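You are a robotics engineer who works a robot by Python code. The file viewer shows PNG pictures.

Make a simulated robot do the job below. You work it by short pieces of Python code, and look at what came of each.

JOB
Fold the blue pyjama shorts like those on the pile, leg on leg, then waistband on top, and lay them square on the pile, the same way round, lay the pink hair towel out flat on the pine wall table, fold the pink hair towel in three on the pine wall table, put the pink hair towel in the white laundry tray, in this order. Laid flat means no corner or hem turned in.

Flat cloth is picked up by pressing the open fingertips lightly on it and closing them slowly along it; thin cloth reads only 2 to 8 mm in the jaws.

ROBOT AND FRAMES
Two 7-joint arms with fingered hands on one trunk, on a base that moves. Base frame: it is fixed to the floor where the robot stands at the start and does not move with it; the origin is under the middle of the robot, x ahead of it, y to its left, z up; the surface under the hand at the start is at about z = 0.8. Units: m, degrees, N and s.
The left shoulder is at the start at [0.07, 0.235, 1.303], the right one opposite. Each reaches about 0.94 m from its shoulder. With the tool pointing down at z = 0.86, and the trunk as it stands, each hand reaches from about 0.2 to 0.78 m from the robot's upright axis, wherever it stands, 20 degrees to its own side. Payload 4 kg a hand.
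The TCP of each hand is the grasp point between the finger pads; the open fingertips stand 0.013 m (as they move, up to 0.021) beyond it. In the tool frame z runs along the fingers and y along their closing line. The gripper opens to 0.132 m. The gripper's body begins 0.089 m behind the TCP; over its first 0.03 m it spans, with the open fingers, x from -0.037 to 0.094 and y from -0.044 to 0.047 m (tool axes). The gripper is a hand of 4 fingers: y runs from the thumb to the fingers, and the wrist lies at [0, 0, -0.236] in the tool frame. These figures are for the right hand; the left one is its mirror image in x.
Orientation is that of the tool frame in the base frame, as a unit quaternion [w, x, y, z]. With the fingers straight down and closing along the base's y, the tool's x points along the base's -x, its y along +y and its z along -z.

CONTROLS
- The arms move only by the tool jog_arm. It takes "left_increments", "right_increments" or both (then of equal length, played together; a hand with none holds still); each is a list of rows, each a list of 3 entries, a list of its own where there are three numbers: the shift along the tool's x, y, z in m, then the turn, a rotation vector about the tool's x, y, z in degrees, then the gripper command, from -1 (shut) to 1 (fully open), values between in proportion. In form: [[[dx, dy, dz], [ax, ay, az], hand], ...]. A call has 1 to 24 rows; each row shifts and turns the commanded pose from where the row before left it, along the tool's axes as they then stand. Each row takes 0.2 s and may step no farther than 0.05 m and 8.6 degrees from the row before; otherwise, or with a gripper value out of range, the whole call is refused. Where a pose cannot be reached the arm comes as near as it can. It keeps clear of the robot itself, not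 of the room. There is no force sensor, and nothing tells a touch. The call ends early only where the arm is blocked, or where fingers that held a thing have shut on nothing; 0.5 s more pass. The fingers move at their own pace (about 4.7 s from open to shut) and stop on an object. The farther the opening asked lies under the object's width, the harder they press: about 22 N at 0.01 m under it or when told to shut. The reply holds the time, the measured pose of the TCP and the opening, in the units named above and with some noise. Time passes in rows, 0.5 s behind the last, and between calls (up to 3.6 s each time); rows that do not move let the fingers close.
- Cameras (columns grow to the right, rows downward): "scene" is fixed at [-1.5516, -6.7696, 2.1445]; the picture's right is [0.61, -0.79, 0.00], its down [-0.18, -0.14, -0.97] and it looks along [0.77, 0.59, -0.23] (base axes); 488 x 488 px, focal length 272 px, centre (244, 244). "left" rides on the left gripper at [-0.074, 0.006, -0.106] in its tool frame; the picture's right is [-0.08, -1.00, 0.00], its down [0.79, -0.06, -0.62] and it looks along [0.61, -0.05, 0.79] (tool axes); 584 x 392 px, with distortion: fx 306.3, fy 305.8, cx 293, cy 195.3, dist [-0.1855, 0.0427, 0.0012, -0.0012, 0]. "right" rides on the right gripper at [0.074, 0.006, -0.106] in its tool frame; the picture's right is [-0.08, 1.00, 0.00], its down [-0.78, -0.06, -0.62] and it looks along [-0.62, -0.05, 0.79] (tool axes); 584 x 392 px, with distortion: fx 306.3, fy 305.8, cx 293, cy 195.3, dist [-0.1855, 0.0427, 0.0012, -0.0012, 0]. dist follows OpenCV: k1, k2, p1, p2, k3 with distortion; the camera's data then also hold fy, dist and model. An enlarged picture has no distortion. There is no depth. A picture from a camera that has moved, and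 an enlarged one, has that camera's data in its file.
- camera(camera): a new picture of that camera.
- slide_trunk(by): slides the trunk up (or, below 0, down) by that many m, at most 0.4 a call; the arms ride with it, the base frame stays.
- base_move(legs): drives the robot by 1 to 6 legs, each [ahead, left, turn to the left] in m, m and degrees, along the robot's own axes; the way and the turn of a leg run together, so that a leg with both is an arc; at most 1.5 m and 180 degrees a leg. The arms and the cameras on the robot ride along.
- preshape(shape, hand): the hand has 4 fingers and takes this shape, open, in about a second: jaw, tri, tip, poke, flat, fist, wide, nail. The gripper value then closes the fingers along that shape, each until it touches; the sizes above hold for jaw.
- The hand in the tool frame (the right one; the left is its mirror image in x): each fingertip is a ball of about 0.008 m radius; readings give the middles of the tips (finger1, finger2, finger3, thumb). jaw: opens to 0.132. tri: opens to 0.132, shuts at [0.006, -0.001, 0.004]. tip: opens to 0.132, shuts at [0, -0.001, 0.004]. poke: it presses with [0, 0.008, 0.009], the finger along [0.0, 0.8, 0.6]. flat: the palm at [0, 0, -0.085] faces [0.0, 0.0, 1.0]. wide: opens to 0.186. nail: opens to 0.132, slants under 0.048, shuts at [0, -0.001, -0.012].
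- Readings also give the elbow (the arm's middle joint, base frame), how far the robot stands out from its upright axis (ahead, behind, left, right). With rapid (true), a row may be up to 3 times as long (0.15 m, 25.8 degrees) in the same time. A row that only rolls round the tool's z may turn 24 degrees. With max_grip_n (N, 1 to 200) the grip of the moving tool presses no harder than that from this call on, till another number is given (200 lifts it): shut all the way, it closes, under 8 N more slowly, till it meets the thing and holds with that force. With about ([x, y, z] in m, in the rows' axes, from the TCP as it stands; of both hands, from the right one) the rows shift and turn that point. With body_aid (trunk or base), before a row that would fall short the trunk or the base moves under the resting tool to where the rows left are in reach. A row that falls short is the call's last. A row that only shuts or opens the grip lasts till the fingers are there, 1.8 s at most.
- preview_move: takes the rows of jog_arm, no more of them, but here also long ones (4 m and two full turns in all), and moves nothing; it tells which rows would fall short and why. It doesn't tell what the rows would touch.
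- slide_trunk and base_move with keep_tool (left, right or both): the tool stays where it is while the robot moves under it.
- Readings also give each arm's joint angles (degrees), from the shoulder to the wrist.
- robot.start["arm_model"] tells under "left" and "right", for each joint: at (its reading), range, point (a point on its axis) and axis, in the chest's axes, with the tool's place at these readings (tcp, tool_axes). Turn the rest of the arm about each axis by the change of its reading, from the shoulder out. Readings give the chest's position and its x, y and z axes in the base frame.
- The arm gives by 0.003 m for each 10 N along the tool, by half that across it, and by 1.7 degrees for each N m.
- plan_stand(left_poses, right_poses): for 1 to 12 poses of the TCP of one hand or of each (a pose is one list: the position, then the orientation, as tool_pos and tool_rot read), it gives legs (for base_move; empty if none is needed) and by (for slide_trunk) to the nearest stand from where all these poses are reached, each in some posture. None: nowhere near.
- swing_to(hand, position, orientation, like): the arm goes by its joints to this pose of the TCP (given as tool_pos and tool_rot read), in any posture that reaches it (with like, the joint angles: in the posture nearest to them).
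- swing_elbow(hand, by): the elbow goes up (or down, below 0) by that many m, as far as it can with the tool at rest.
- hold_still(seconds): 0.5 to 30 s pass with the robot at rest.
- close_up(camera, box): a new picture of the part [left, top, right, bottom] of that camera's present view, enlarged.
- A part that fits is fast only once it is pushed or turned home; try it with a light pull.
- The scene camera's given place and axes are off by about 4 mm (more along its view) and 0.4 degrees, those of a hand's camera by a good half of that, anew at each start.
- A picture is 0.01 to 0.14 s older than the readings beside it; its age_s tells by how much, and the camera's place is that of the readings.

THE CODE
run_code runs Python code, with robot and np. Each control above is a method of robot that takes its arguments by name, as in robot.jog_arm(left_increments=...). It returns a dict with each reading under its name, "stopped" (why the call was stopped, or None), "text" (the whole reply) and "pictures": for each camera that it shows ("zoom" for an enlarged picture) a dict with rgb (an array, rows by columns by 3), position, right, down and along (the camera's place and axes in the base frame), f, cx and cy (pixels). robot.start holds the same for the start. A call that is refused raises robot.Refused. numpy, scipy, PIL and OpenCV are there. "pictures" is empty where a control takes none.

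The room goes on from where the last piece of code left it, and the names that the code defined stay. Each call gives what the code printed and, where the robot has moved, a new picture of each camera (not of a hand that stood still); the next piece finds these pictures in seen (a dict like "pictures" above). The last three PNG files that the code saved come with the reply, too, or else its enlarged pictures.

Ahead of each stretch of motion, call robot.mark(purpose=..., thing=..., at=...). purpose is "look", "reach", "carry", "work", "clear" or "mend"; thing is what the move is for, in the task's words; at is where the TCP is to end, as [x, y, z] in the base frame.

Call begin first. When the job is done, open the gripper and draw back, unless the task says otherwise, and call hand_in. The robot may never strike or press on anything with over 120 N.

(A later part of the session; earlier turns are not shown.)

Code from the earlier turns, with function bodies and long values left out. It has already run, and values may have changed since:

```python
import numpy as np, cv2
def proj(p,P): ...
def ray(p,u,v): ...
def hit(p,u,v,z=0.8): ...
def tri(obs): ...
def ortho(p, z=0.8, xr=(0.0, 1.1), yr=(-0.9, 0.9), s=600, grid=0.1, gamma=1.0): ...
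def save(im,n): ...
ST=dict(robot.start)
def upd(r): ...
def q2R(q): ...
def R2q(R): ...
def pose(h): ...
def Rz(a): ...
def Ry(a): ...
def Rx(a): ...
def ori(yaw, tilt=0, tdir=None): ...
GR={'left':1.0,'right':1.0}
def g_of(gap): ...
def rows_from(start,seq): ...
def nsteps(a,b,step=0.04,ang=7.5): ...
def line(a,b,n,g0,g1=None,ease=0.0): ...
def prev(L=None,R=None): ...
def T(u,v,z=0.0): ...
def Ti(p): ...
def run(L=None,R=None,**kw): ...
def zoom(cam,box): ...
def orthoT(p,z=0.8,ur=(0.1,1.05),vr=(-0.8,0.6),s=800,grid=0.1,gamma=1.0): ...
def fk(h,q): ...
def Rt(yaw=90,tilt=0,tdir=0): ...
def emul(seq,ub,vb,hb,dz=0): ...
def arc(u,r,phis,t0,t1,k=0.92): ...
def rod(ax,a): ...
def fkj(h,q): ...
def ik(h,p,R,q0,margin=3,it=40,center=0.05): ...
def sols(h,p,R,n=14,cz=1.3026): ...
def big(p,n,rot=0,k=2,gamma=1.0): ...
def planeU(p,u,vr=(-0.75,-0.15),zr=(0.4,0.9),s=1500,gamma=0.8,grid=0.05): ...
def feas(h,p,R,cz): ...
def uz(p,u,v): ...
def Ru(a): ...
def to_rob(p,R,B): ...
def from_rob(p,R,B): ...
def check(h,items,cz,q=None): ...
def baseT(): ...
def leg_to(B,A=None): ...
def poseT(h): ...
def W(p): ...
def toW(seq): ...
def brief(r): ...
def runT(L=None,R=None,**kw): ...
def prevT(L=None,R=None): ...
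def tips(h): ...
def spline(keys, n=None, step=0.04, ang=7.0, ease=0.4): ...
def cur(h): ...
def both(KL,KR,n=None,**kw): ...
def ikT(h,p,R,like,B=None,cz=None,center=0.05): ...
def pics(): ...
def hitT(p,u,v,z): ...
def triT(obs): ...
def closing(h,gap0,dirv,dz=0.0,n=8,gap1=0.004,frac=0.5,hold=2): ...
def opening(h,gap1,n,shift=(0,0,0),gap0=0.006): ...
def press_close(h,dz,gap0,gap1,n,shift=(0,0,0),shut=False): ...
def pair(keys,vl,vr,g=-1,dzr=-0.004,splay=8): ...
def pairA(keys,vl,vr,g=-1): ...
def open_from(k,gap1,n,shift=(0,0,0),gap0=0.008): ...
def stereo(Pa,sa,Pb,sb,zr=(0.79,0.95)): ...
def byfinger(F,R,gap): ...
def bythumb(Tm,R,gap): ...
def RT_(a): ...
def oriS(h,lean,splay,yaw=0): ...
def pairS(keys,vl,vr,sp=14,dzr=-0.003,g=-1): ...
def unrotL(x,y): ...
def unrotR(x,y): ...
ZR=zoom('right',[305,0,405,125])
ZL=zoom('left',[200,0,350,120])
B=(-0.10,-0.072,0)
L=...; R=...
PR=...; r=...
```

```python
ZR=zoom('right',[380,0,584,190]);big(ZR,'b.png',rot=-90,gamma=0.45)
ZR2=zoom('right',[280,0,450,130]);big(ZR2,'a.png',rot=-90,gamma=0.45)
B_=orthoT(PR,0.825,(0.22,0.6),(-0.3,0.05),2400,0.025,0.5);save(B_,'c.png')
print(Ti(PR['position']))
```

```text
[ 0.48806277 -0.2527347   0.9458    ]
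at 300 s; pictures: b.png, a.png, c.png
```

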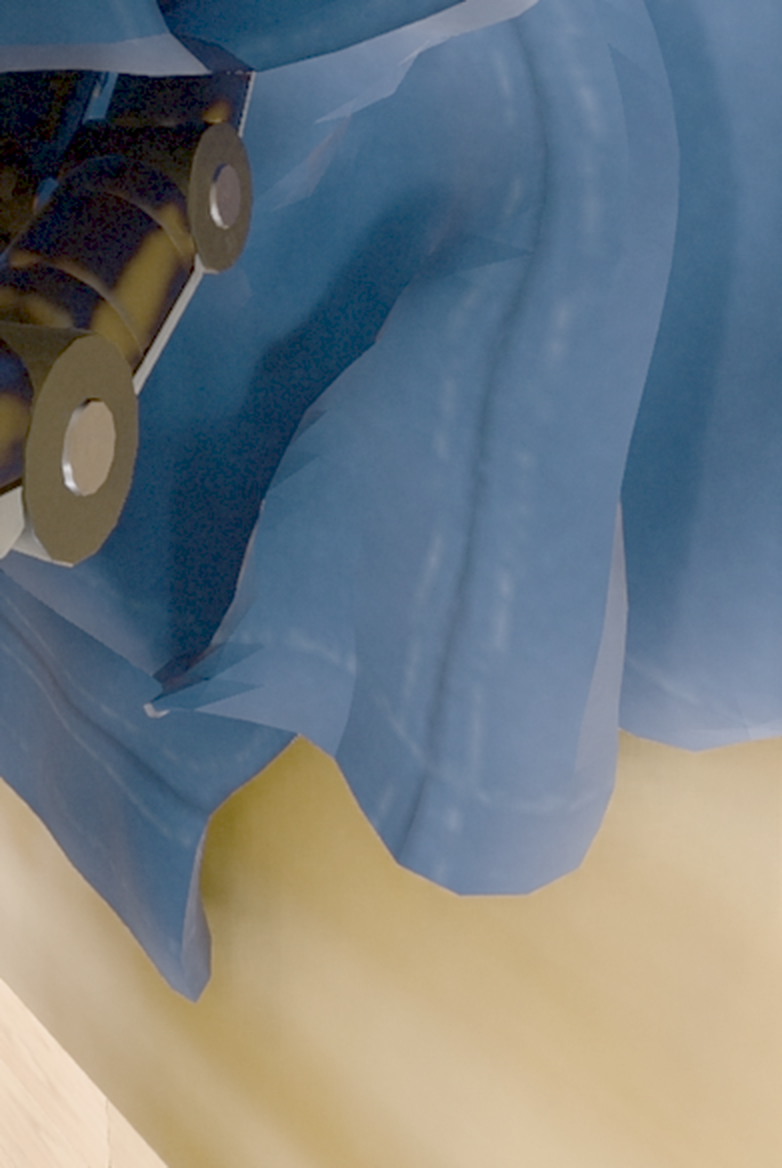

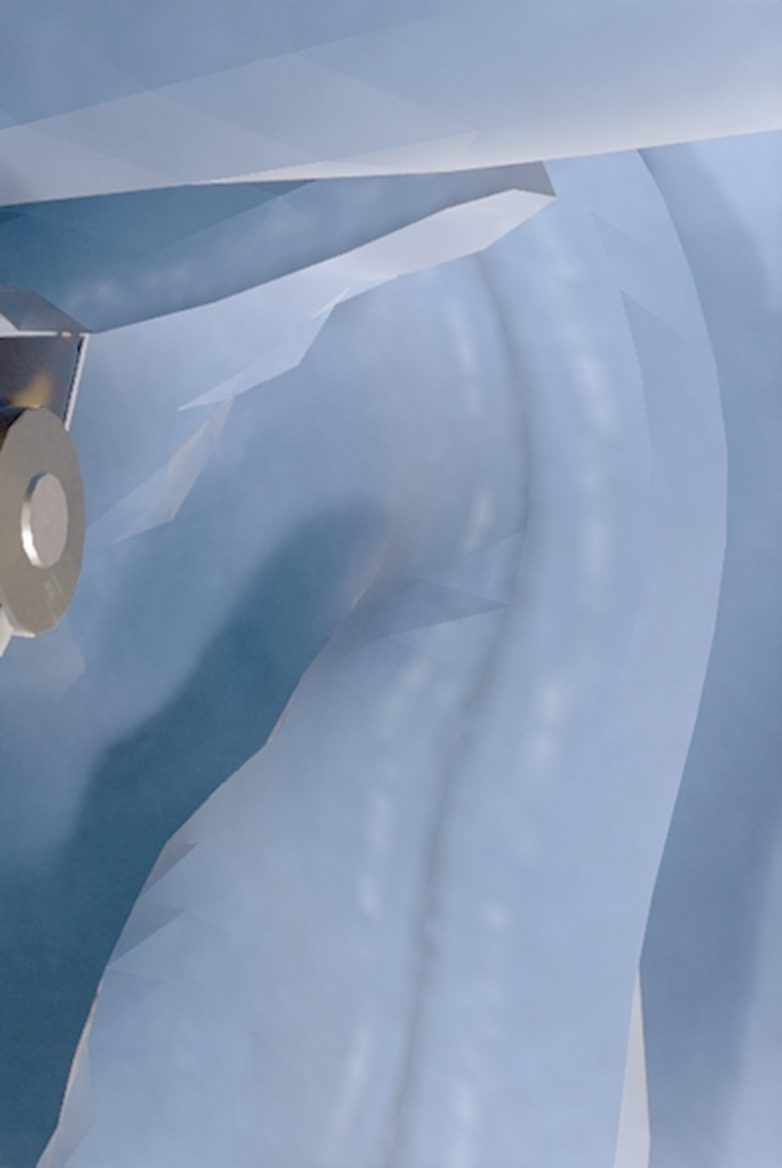

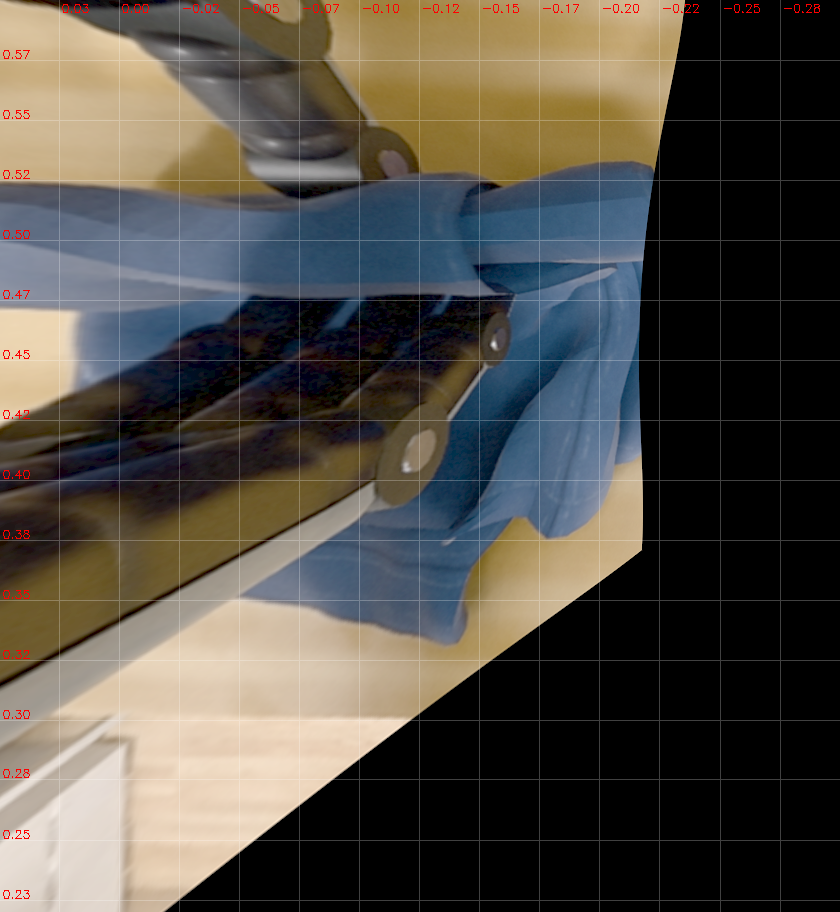

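```python
PRa=PR;ZRa=ZR
R=open_from(cur('right'),0.05,7,shift=(0.004,0,0.004),gap0=0.012)
g=g_of(0.05)
_,R2=both(None,[R[-1],((0.497,-0.172,0.915),oriS('right',0,13),g),((0.455,-0.195,0.935),oriS('right',5,6,40),g),((0.41,-0.195,0.905),ori(175,8,0),g)],n=12)
r=prevT(None,R+R2);print(r['text'][:300],len(R2))
if 'every row' in r['text']:
    r=runT(None,R+R2)
    PL,PR=pics()
    big(PL,'a.png',rot=90,gamma=0.5);big(PR,'b.png',gamma=0.5)
    B_=orthoT(PR,0.825,(0.22,0.6),(-0.35,0.05),2400,0.025,0.5);save(B_,'c.png')
```

```text
every row is in reach
right fingertips at the last pose, as now bent (base frame): [[0.478, -0.03, 0.902], [0.457, -0.039, 0.898], [0.434, -0.043, 0.896], [0.45, -0.018, 0.902]]
every row is in reach
right fingertips at the last pose, as now bent (base frame): [[0.478, -0.03, 0.902], [0.457, -0.039, 0.898], [0.434, -0.043, 0.896], [0.45, -0.018, 0.902]] 15
t 307.1 stopped None
  left uvz [0.4927 0.0157 0.8577] z-axis [-0.001 -0.229 -0.974] y-axis [-1.    -0.001  0.002] gap 0.0065 q [93.2, 24.1, -114.2, 80.8, -56.3, 13.2, -30.5] elb [0.3  0.27 1.27]
  right uvz [ 0.4097 -0.1965  0.9033] z-axis [ 0.144  0.001 -0.99 ] y-axis [-0.083 -0.996 -0.013] gap 0.0492 q [110.1, 23.5, -125.8, 110.8, -57.1, -0.5, -91.5] elb [ 0.28 -0.43  1.36]
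  base [-0.101 -0.074  0.   ] chest z 1.263
at 307 s; pictures: scene, right, a.png, b.png, c.png
```

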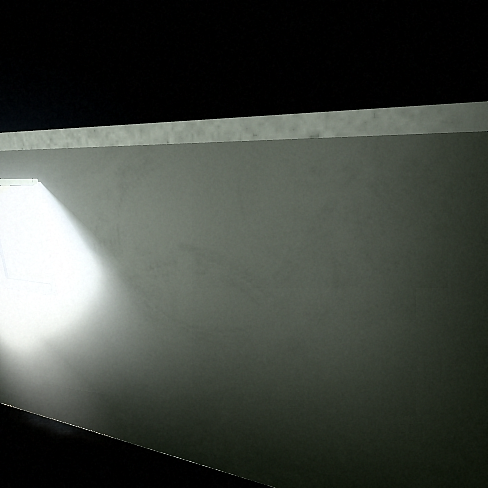

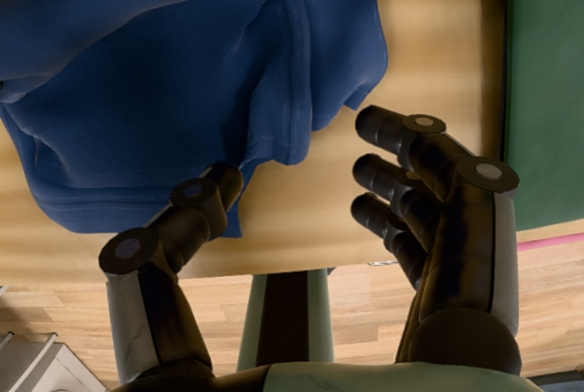

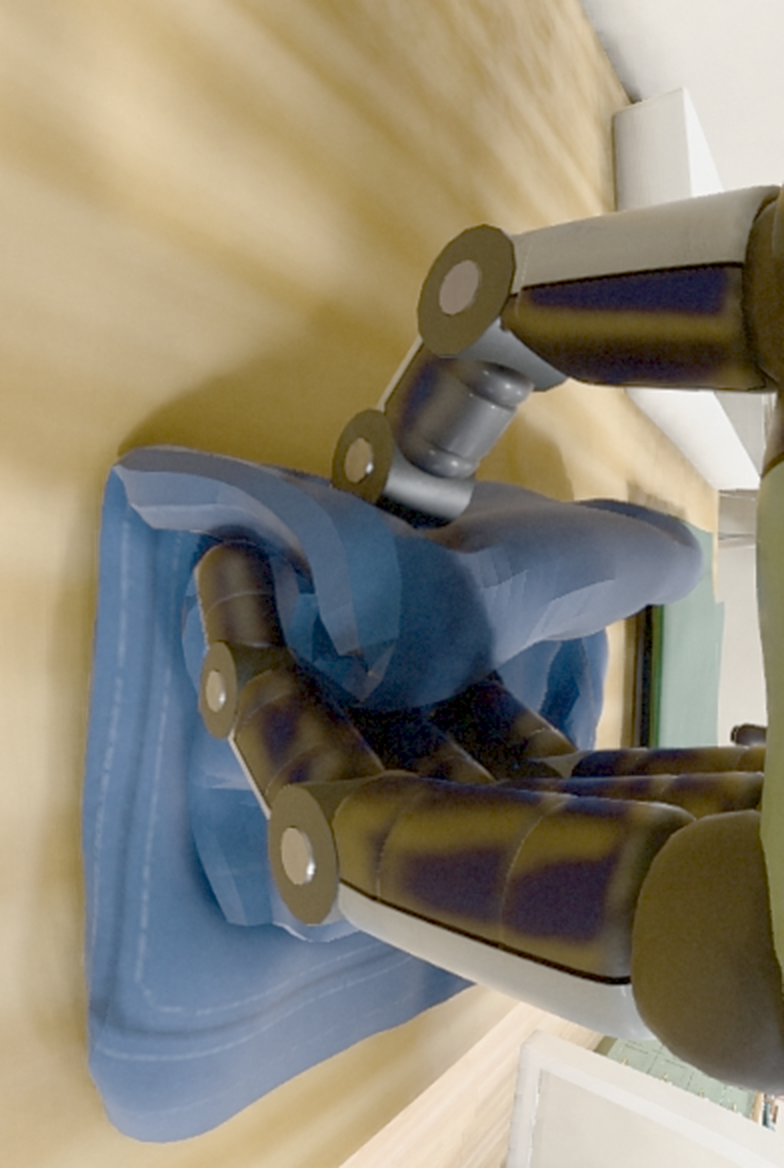

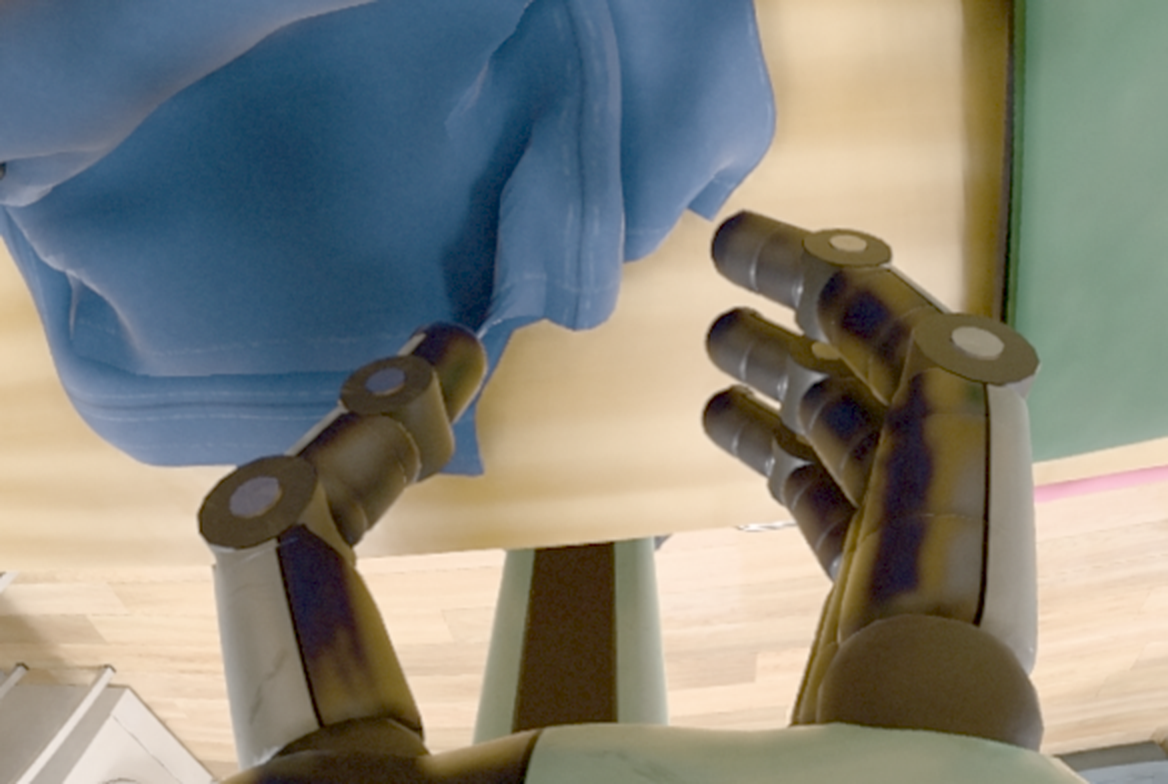

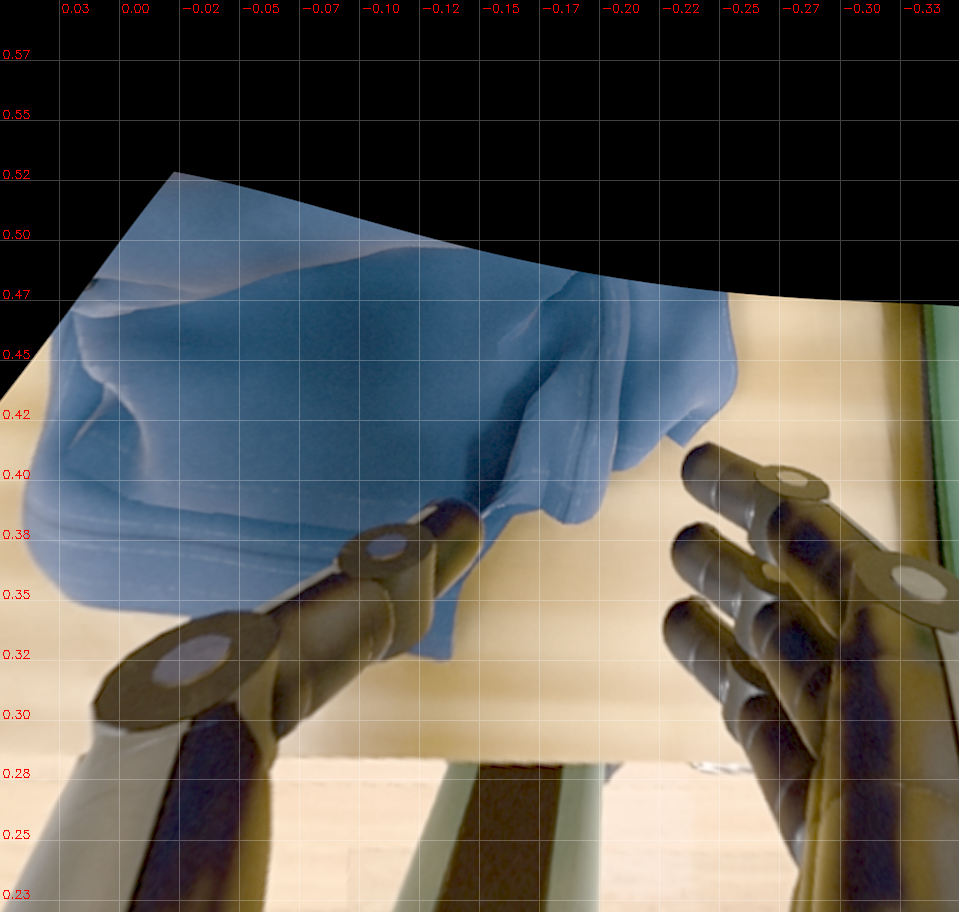

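```python
def unrotRz(x,y): return (y/2,(782-x)/2)
print('seam end',triT([(ZRa,*unrotRz(400,862)),(PR,577/2,330/2)]))
print('pleat tip',triT([(ZRa,*unrotRz(150,710)),(PR,478/2,335/2)]))
print('seam x stitch',triT([(ZRa,*unrotRz(425,775)),(PR,579/2,293/2)]))
print('notch',triT([(ZRa,*unrotRz(335,755)),(PR,545/2,318/2)]))
Z=zoom('right',[215,20,395,180]);big(Z,'a.png',gamma=0.45)
```

```text
seam end (array([ 0.3881, -0.1872,  0.839 ]), [array([ 3.1, -1.4]), array([-0.7, -0.5])])
pleat tip (array([ 0.3948, -0.1576,  0.8477]), [array([ 1.6, -0.6]), array([-0.4, -0.4])])
seam x stitch (array([ 0.3997, -0.1903,  0.8381]), [array([-0.5,  0.3]), array([0.1, 0.1])])
notch (array([ 0.3924, -0.177 ,  0.835 ]), [array([ 3.8, -1.6]), array([-0.9, -0.8])])
at 307 s; pictures: a.png
```

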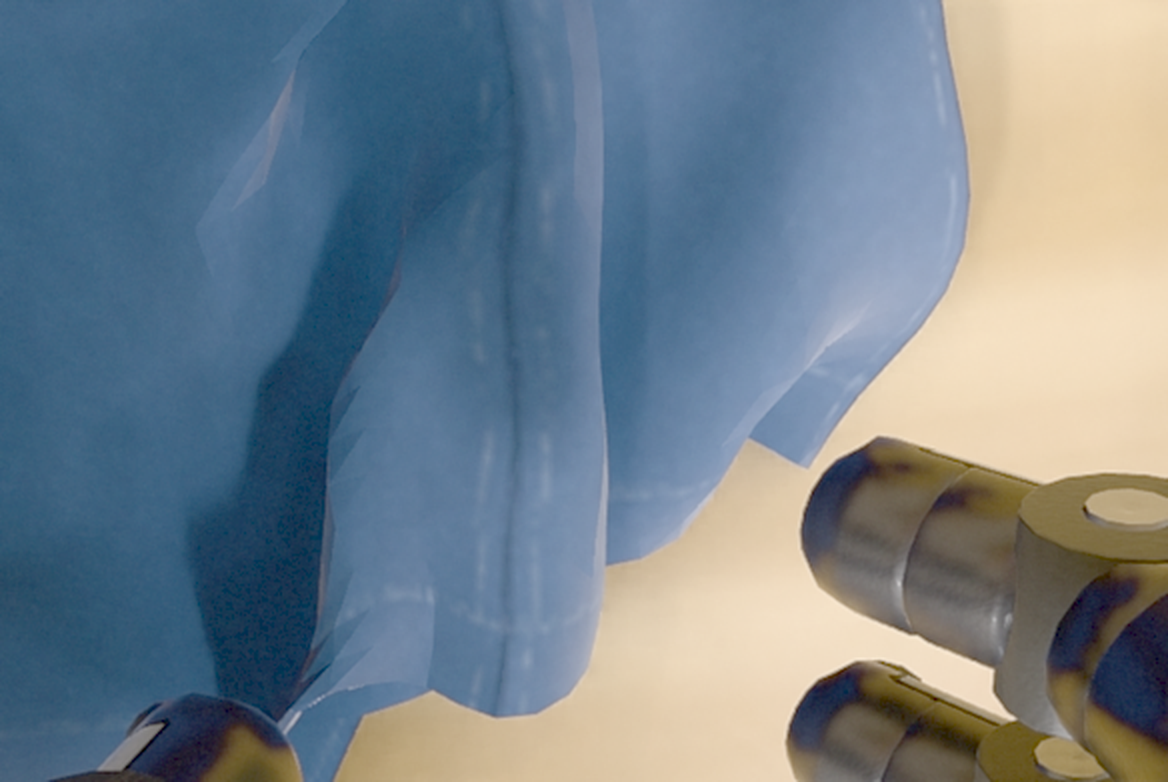

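```python
robot.mark(purpose='mend',thing='blue pyjama shorts, crumpled hem corner',at=W((0.39,-0.25,0.832)))
Rr=ori(180)
_,R=both(None,[cur('right'),((0.404,-0.199,0.86),Rr,g_of(0.04)),((0.404,-0.199,0.834),Rr,g_of(0.036))],n=6)
n=6
R+=[(np.array((0.404,-0.199+0.008*i/n,0.834)),Rr,g_of(0.036-0.028*i/n)) for i in range(1,n+1)]
R+=[(R[-1][0],Rr,-1.0)]*2
r=runT(None,R,max_grip_n=2)
PL,PR=pics();print(tips('right'))
big(PR,'b.png',gamma=0.5)
Z=zoom('right',[200,60,420,260]);big(Z,'a.png',gamma=0.45)
```

```text
t 310.5 stopped None
  left uvz [0.4926 0.0156 0.8578] z-axis [-0.001 -0.229 -0.974] y-axis [-1.    -0.001  0.002] gap 0.0065 q [93.2, 24.1, -114.2, 80.9, -56.3, 13.2, -30.5] elb [0.3  0.27 1.27]
  right uvz [ 0.4027 -0.1916  0.8342] z-axis [-0.003 -0.004 -1.   ] y-axis [ 0.    -1.     0.004] gap 0.0074 q [101.5, 19.0, -128.4, 99.6, -54.4, 5.1, -101.5] elb [ 0.3  -0.4   1.31]
  base [-0.101 -0.074  0.   ] chest z 1.263
[[ 0.4263 -0.2044  0.8296]
 [ 0.4028 -0.2038  0.8287]
 [ 0.3798 -0.202   0.8296]
 [ 0.4027 -0.1805  0.8312]]
at 310 s; pictures: scene, right, b.png, a.png
```

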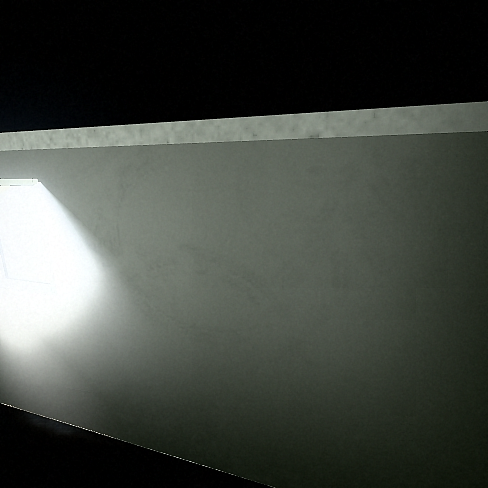

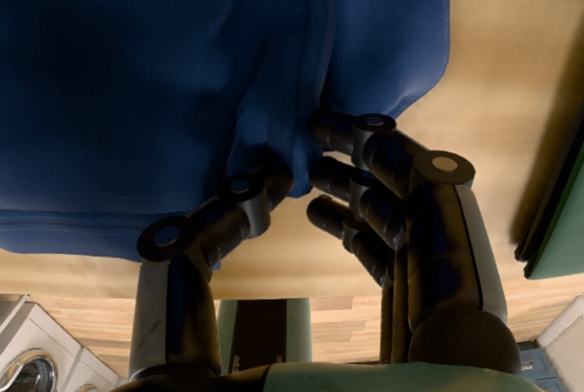

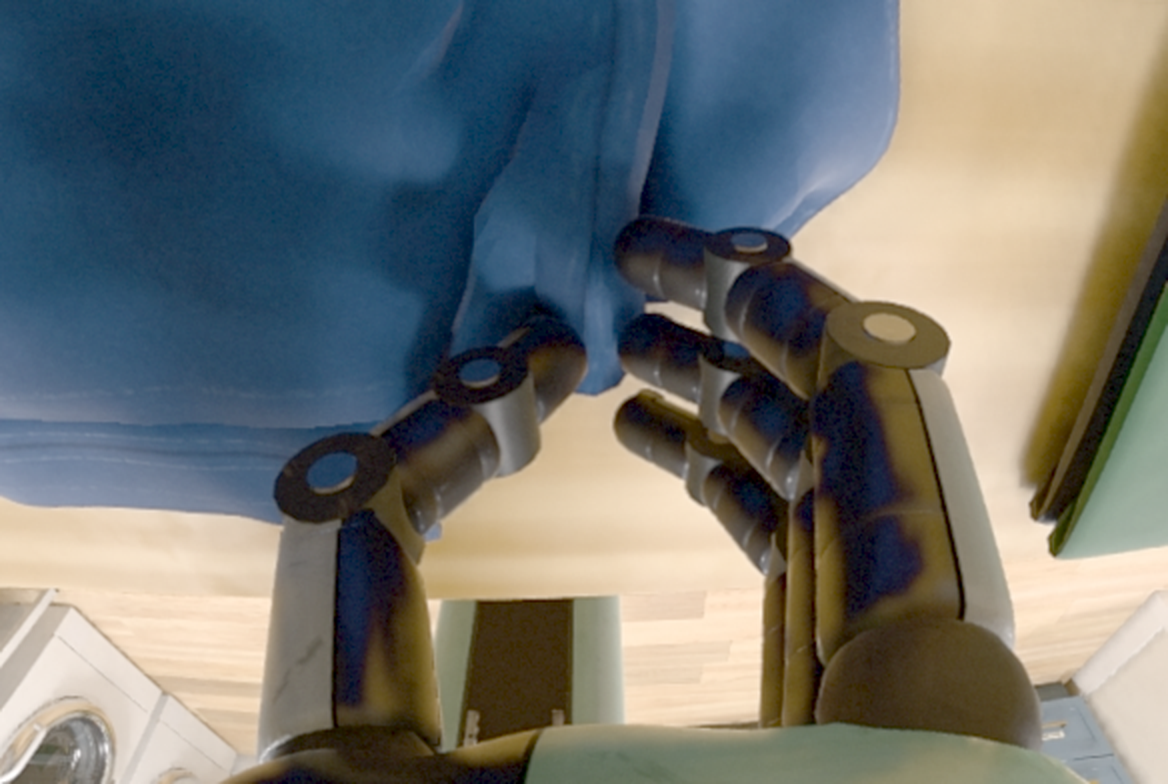

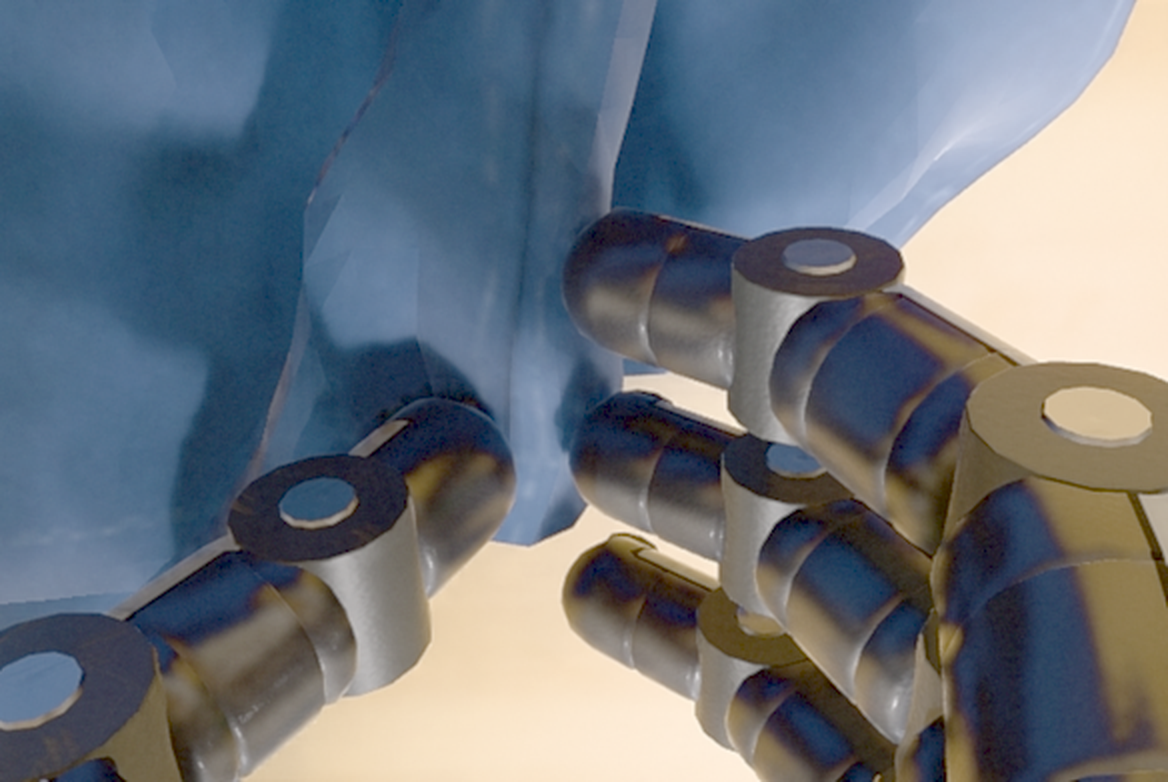

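```python
R=[(np.array((0.405,-0.194,0.842)),Rr,g_of(0.014)),(np.array((0.407,-0.197,0.842)),Rr,g_of(0.022)),(np.array((0.408,-0.2,0.840)),Rr,g_of(0.03)),(np.array((0.408,-0.2,0.836)),Rr,g_of(0.038)),(np.array((0.408,-0.2,0.83)),Rr,g_of(0.04)),(np.array((0.408,-0.2,0.8245)),Rr,g_of(0.04))]
n=7
R+=[(np.array((0.408,-0.2+0.014*i/n,0.8245)),Rr,g_of(0.04-0.03*i/n)) for i in range(1,n+1)]
R+=[(R[-1][0],Rr,-1.0)]*3
r=runT(None,R,max_grip_n=3)
PL,PR=pics();print(tips('right'))
big(PR,'b.png',gamma=0.5)
Z=zoom('right',[200,60,420,260]);big(Z,'a.png',gamma=0.45)
```

```text
t 314.2 stopped None
  left uvz [0.4926 0.0156 0.8578] z-axis [-0.001 -0.229 -0.974] y-axis [-1.    -0.001  0.002] gap 0.0065 q [93.2, 24.1, -114.2, 80.9, -56.3, 13.2, -30.5] elb [0.3  0.27 1.27]
  right uvz [ 0.4081 -0.1857  0.8243] z-axis [-0.003 -0.004 -1.   ] y-axis [ 0.    -1.     0.004] gap 0.0241 q [99.9, 17.6, -128.3, 97.1, -54.1, 5.1, -102.2] elb [ 0.3  -0.39  1.3 ]
  base [-0.101 -0.074  0.   ] chest z 1.263
[[ 0.4305 -0.2051  0.8194]
 [ 0.4085 -0.2044  0.8194]
 [ 0.3849 -0.2046  0.8199]
 [ 0.408  -0.167   0.822 ]]
at 314 s; pictures: scene, right, b.png, a.png
```

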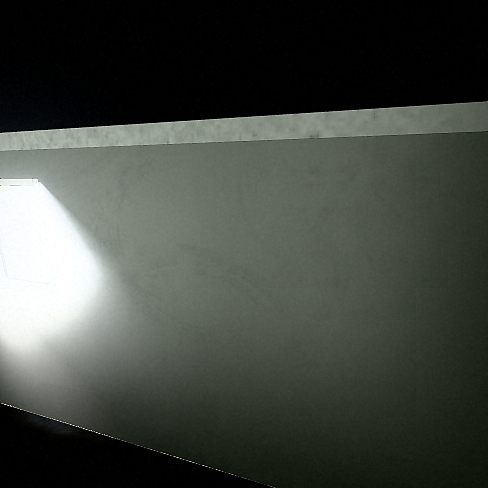

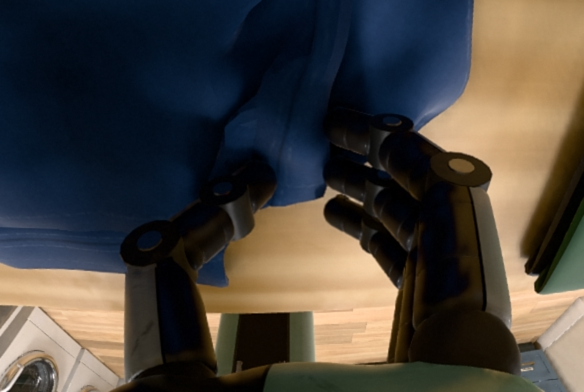

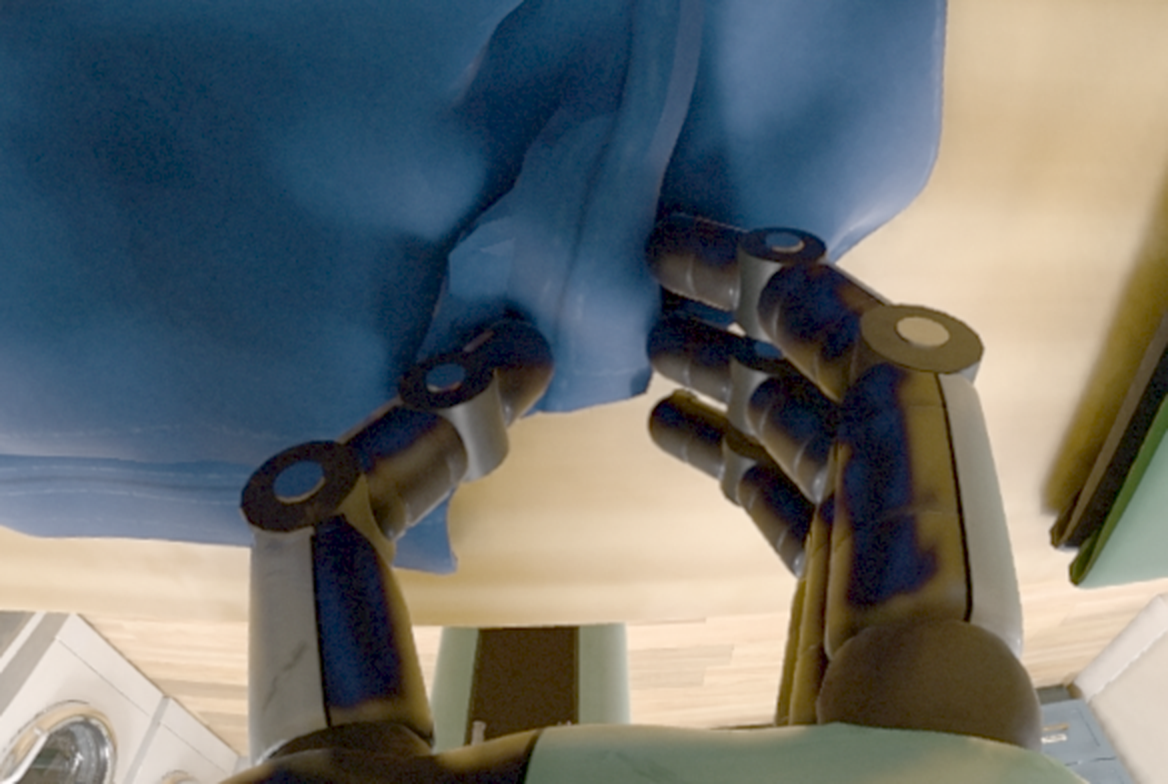

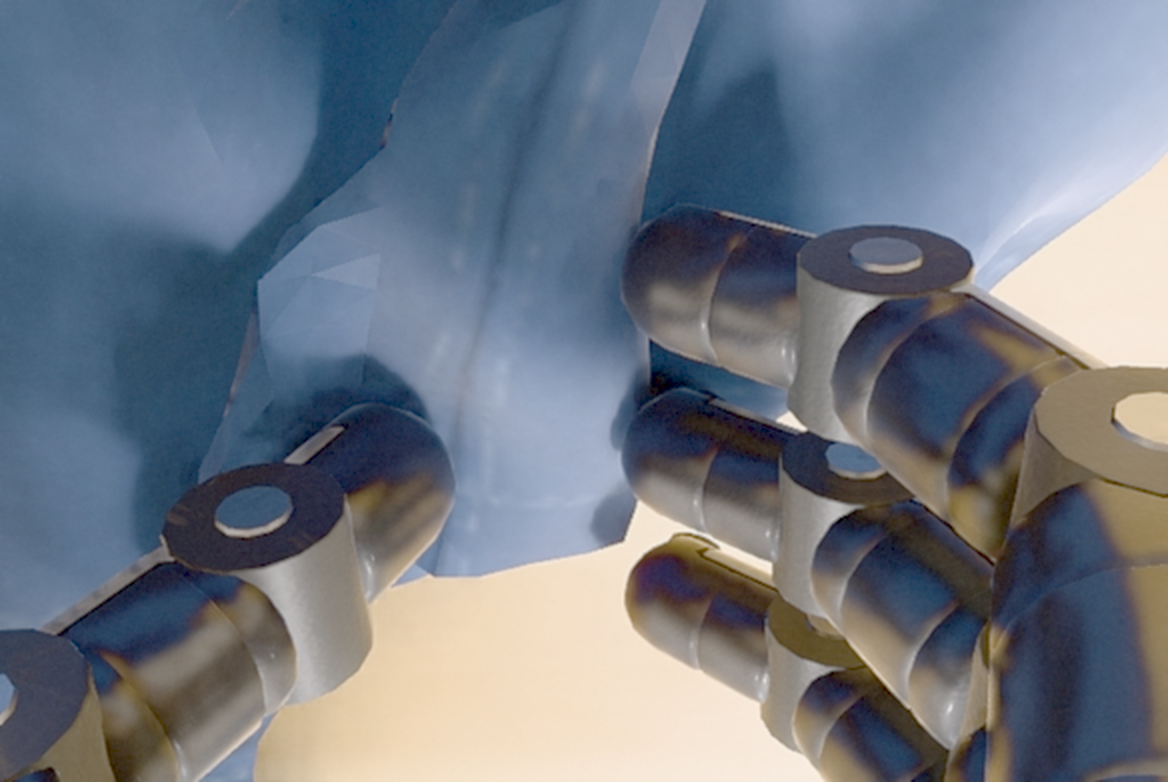

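```python
import inspect
PL,PR=pics()
big(PR,'r.png',0)
big(PL,'l.png',90)
print(poseT('left'),poseT('right'))
print({k:v for k,v in ST.items() if k not in('pictures','text')})
```

```text
(array([0.49261391, 0.01559947, 0.8578    ]), array([[ 0.00148514, -0.99999796, -0.00136619],
       [-0.97350695, -0.00113341, -0.22865462],
       [ 0.22865261,  0.00166958, -0.97350665]])) (array([ 0.40814846, -0.1857184 ,  0.8243    ]), array([[ 9.99996259e-01,  2.37451026e-04, -2.72496782e-03],
       [ 2.27793738e-04, -9.99993695e-01, -3.54376405e-03],
       [-2.72579211e-03,  3.54313006e-03, -9.99990008e-01]]))
{'stopped': None, 'time_s': 314.2, 'left_tool_pos': [0.4509, 0.199, 0.8578], 'left_tool_rot': [0.065, 0.824, -0.555, 0.095], 'left_finger_gap': 0.0065, 'left_shape': 'jaw', 'left_fingertips': [[-0.0225, 0.0044, 0.002], [-0.0001, 0.0138, 0.0058], [0.0232, 0.0081, 0.0038], [0.0002, -0.0073, 0.0005]], 'left_joint angles': [93.2, 24.1, -114.2, 80.9, -56.3, 13.2, -30.5], 'left_elbow': [0.1731, 0.365, 1.2688], 'right_tool_pos': [0.448, -0.0193, 0.8243], 'right_tool_rot': [0.002, 0.982, 0.191, -0.001], 'right_finger_gap': 0.0241, 'right_shape': 'jaw', 'right_fingertips': [[0.0224, 0.0194, 0.0049], [0.0004, 0.0187, 0.005], [-0.0232, 0.0189, 0.0045], [-0.0001, -0.0187, 0.0022]], 'right_joint angles': [99.9, 17.6, -128.3, 97.1, -54.1, 5.1, -102.2], 'right_elbow': [0.4291, -0.252, 1.302], 'trunk travel left (down, up)': [-0.743, 0.197], 'robot x, y, heading': [-0.0656, -0.1062, 22.0], 'stands out': [0.65, 0.29, 0.44, 0.39], 'chest position': [-0.0614, -0.1076, 1.263], 'chest axes': [[0.9279, 0.3729, -0.0043], [-0.3729, 0.9279, -0.0001], [0.004, 0.0017, 1.0]], 'arm_model': {'left': {'at': [132.2, 29.05, -122.58, 102.31, -72.49, 32.77, -111.77], 'range': [[-66.0, 170.0], [-23.0, 147.0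], [-147.0, 147.0], [2.0, 144.0], [-84.0, 84.0], [-115.0, 115.0], [-172.0, 172.0]], 'point': [[0.0656, 0.1629, 0.0004], [0.0656, 0.2361, 0.0004], [0.1329, 0.2867, 0.0618], [0.3108, 0.3818, 0.2012], [0.4786, 0.1611, 0.15], [0.5187, 0.1768, 0.0845], [0.5194, 0.1767, 0.0295]], 'axis': [[0.0, -1.0, 0.0005], [-0.6742, 0.0003, 0.7385], [-0.6456, -0.4858, -0.5892], [0.375, 0.4704, -0.7988], [-0.7726, -0.3176, -0.5497], [-0.3758, 0.9267, -0.0073], [-0.0121, 0.0029, 0.9999]], 'slides': [False, False, False, False, False, False, False], 'tcp': [0.5216, 0.1761, -0.1518], 'tool_axes': [[-0.9999, -0.0053, -0.0121], [-0.0052, 1.0, -0.003], [0.0121, -0.0029, -0.9999]]}, 'right': {'at': [-29.06, 135.67, 38.57, 114.66, -71.47, 34.34, 57.15], 'range': [[-66.0, 170.0], [-23.0, 147.0], [-147.0, 147.0], [2.0, 144.0], [-84.0, 84.0], [-115.0, 115.0], [-172.0, 172.0]], 'point': [[0.0656, -0.1617, 0.0006], [0.0656, -0.2349, 0.0006], [0.1016, -0.3077, 0.0659], [0.2137, -0.4635, 0.2184], [0.4228, -0.2824, 0.1641], [0.4605, -0.3067, 0.0997], [0.461, -0.3068, 0.0447]], 'axis': [[0.0, -1.0, 0.0005], [-0.8757, 0.0002, 0.4828], [0.3454, -0.6985, 0.6267], [-0.2822, 0.5596, 0.7792], [0.6873, -0.4487, 0.5712], [0.5449, 0.8385, 0.003], [0.0088, -0.0021, -1.0]], 'slides': [False, False, False, False, False, False, False], 'tcp': [0.4626, -0.3072, -0.1367], 'tool_axes': [[-1.0, 0.0029, -0.0088], [0.0029, 1.0, -0.0021], [0.0088, -0.0021, -1.0]]}}, "left joints allow a turn about the tool's z of": [160.0, -220.0], "right joints allow a turn about the tool's z of": [280.0, -80.0], 'stopped in row 9 (left hand)': 'the held thing left the tool; the commanded pose is now the measured one', 'right hand out of reach, approached as far as the arm can': 'row 9 (row 9: joint 3 at its end (1 is at the shoulder); short by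 0.003 m and 0.0 degrees)'}
at 314 s; pictures: r.png, l.png
```

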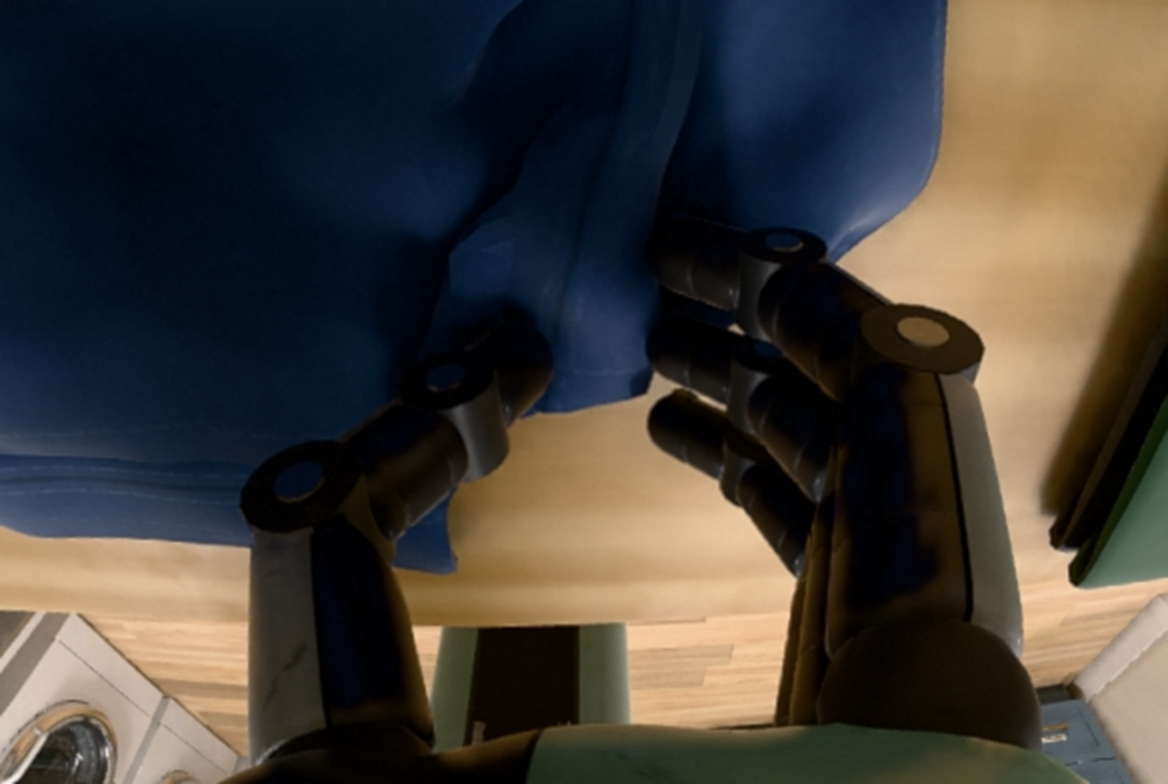

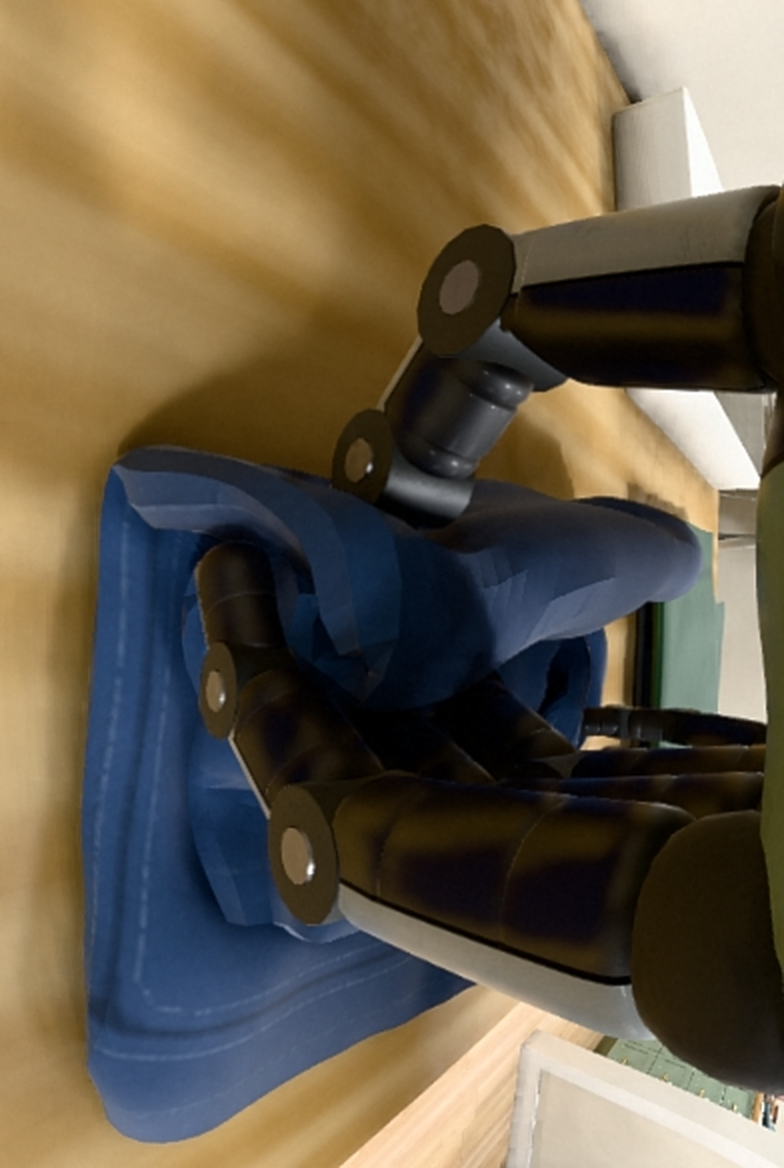

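```python
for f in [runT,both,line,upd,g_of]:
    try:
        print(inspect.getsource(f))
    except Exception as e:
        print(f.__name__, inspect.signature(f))
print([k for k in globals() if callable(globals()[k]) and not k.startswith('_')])
z=zoom('right',[170,0,420,260]);big(z,'z.png',0,gamma=0.55)
print(GR)
```

```text
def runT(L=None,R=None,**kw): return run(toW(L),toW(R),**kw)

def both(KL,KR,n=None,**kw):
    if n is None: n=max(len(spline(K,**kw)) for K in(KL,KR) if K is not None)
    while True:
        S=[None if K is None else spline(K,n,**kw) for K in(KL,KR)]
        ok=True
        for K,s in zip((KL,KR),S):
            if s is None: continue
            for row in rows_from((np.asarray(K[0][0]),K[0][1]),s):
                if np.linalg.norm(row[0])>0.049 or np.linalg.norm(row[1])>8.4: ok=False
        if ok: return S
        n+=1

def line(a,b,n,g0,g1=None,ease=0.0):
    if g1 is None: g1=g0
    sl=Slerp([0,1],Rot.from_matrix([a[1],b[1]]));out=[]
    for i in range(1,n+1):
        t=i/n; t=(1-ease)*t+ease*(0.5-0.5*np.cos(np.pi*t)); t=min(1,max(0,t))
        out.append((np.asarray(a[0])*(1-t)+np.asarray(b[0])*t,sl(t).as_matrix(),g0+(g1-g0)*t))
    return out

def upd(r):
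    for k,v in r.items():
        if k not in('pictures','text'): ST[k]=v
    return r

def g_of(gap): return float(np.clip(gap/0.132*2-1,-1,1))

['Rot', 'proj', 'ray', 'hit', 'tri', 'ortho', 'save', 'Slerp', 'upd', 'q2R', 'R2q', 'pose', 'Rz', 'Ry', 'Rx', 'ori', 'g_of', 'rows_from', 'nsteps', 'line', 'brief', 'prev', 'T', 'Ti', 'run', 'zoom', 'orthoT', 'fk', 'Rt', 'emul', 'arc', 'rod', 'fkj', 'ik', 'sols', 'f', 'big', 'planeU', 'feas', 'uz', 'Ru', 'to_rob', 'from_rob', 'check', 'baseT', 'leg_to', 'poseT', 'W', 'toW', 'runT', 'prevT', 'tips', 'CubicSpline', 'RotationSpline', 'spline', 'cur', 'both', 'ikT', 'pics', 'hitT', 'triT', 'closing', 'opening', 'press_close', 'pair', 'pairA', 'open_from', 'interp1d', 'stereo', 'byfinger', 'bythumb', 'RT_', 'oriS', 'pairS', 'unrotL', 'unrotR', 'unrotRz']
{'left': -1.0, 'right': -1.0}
at 314 s; pictures: z.png
```

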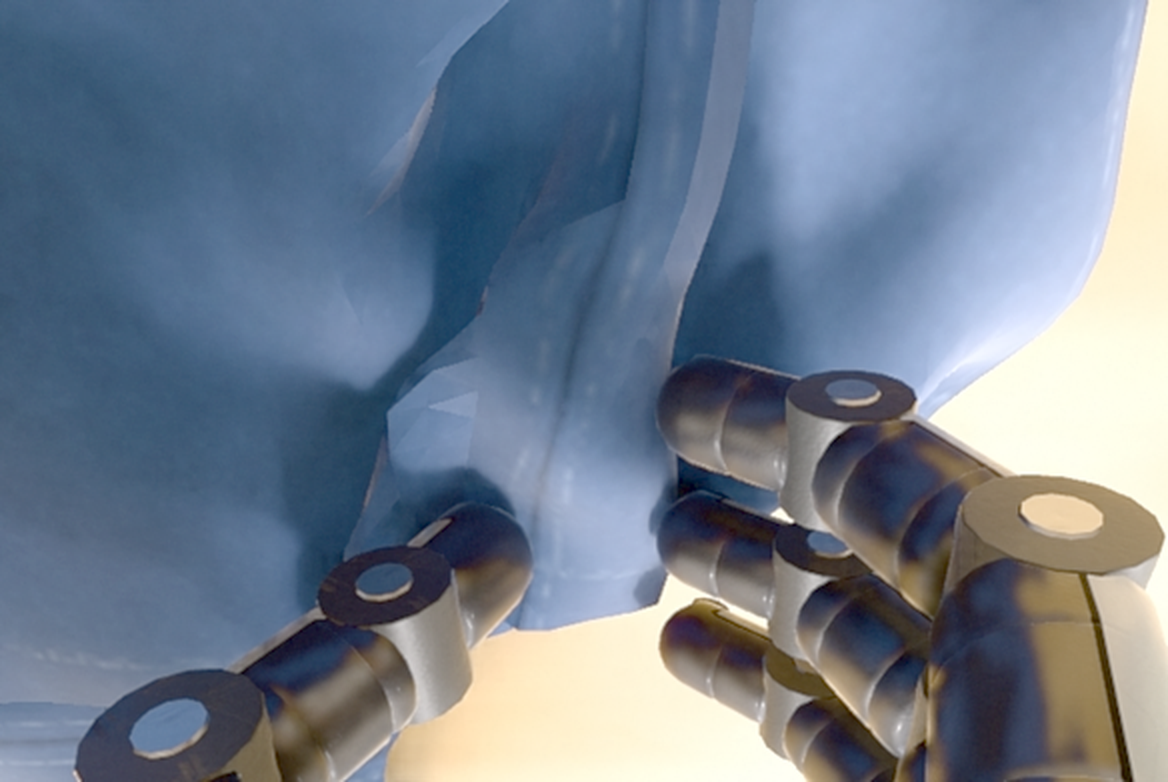

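```python
robot.mark(purpose='mend',thing='blue pyjama shorts (rolled hem corner)',at=W((0.408,-0.186,0.824)))
p,R=poseT('right')
r=runT(None,[(p,R,-1.0)]*5,max_grip_n=3)
print(tips('right'))
z=zoom('right',[170,0,420,260]);big(z,'z.png',0,gamma=0.55)
```

```text
t 315.3 stopped None
  left uvz [0.4926 0.0156 0.8578] z-axis [-0.001 -0.229 -0.974] y-axis [-1.    -0.001  0.002] gap 0.0065 q [93.2, 24.1, -114.2, 80.9, -56.3, 13.2, -30.5] elb [0.3  0.27 1.27]
  right uvz [ 0.4081 -0.1857  0.8244] z-axis [-0.003 -0.004 -1.   ] y-axis [ 0.    -1.     0.004] gap 0.023 q [99.9, 17.6, -128.3, 97.1, -54.1, 5.1, -102.2] elb [ 0.3  -0.39  1.3 ]
  base [-0.101 -0.074  0.   ] chest z 1.263
[[ 0.4305 -0.2051  0.8195]
 [ 0.4085 -0.2035  0.8203]
 [ 0.3854 -0.204   0.8188]
 [ 0.4084 -0.1677  0.8223]]
at 315 s; pictures: scene, z.png
```

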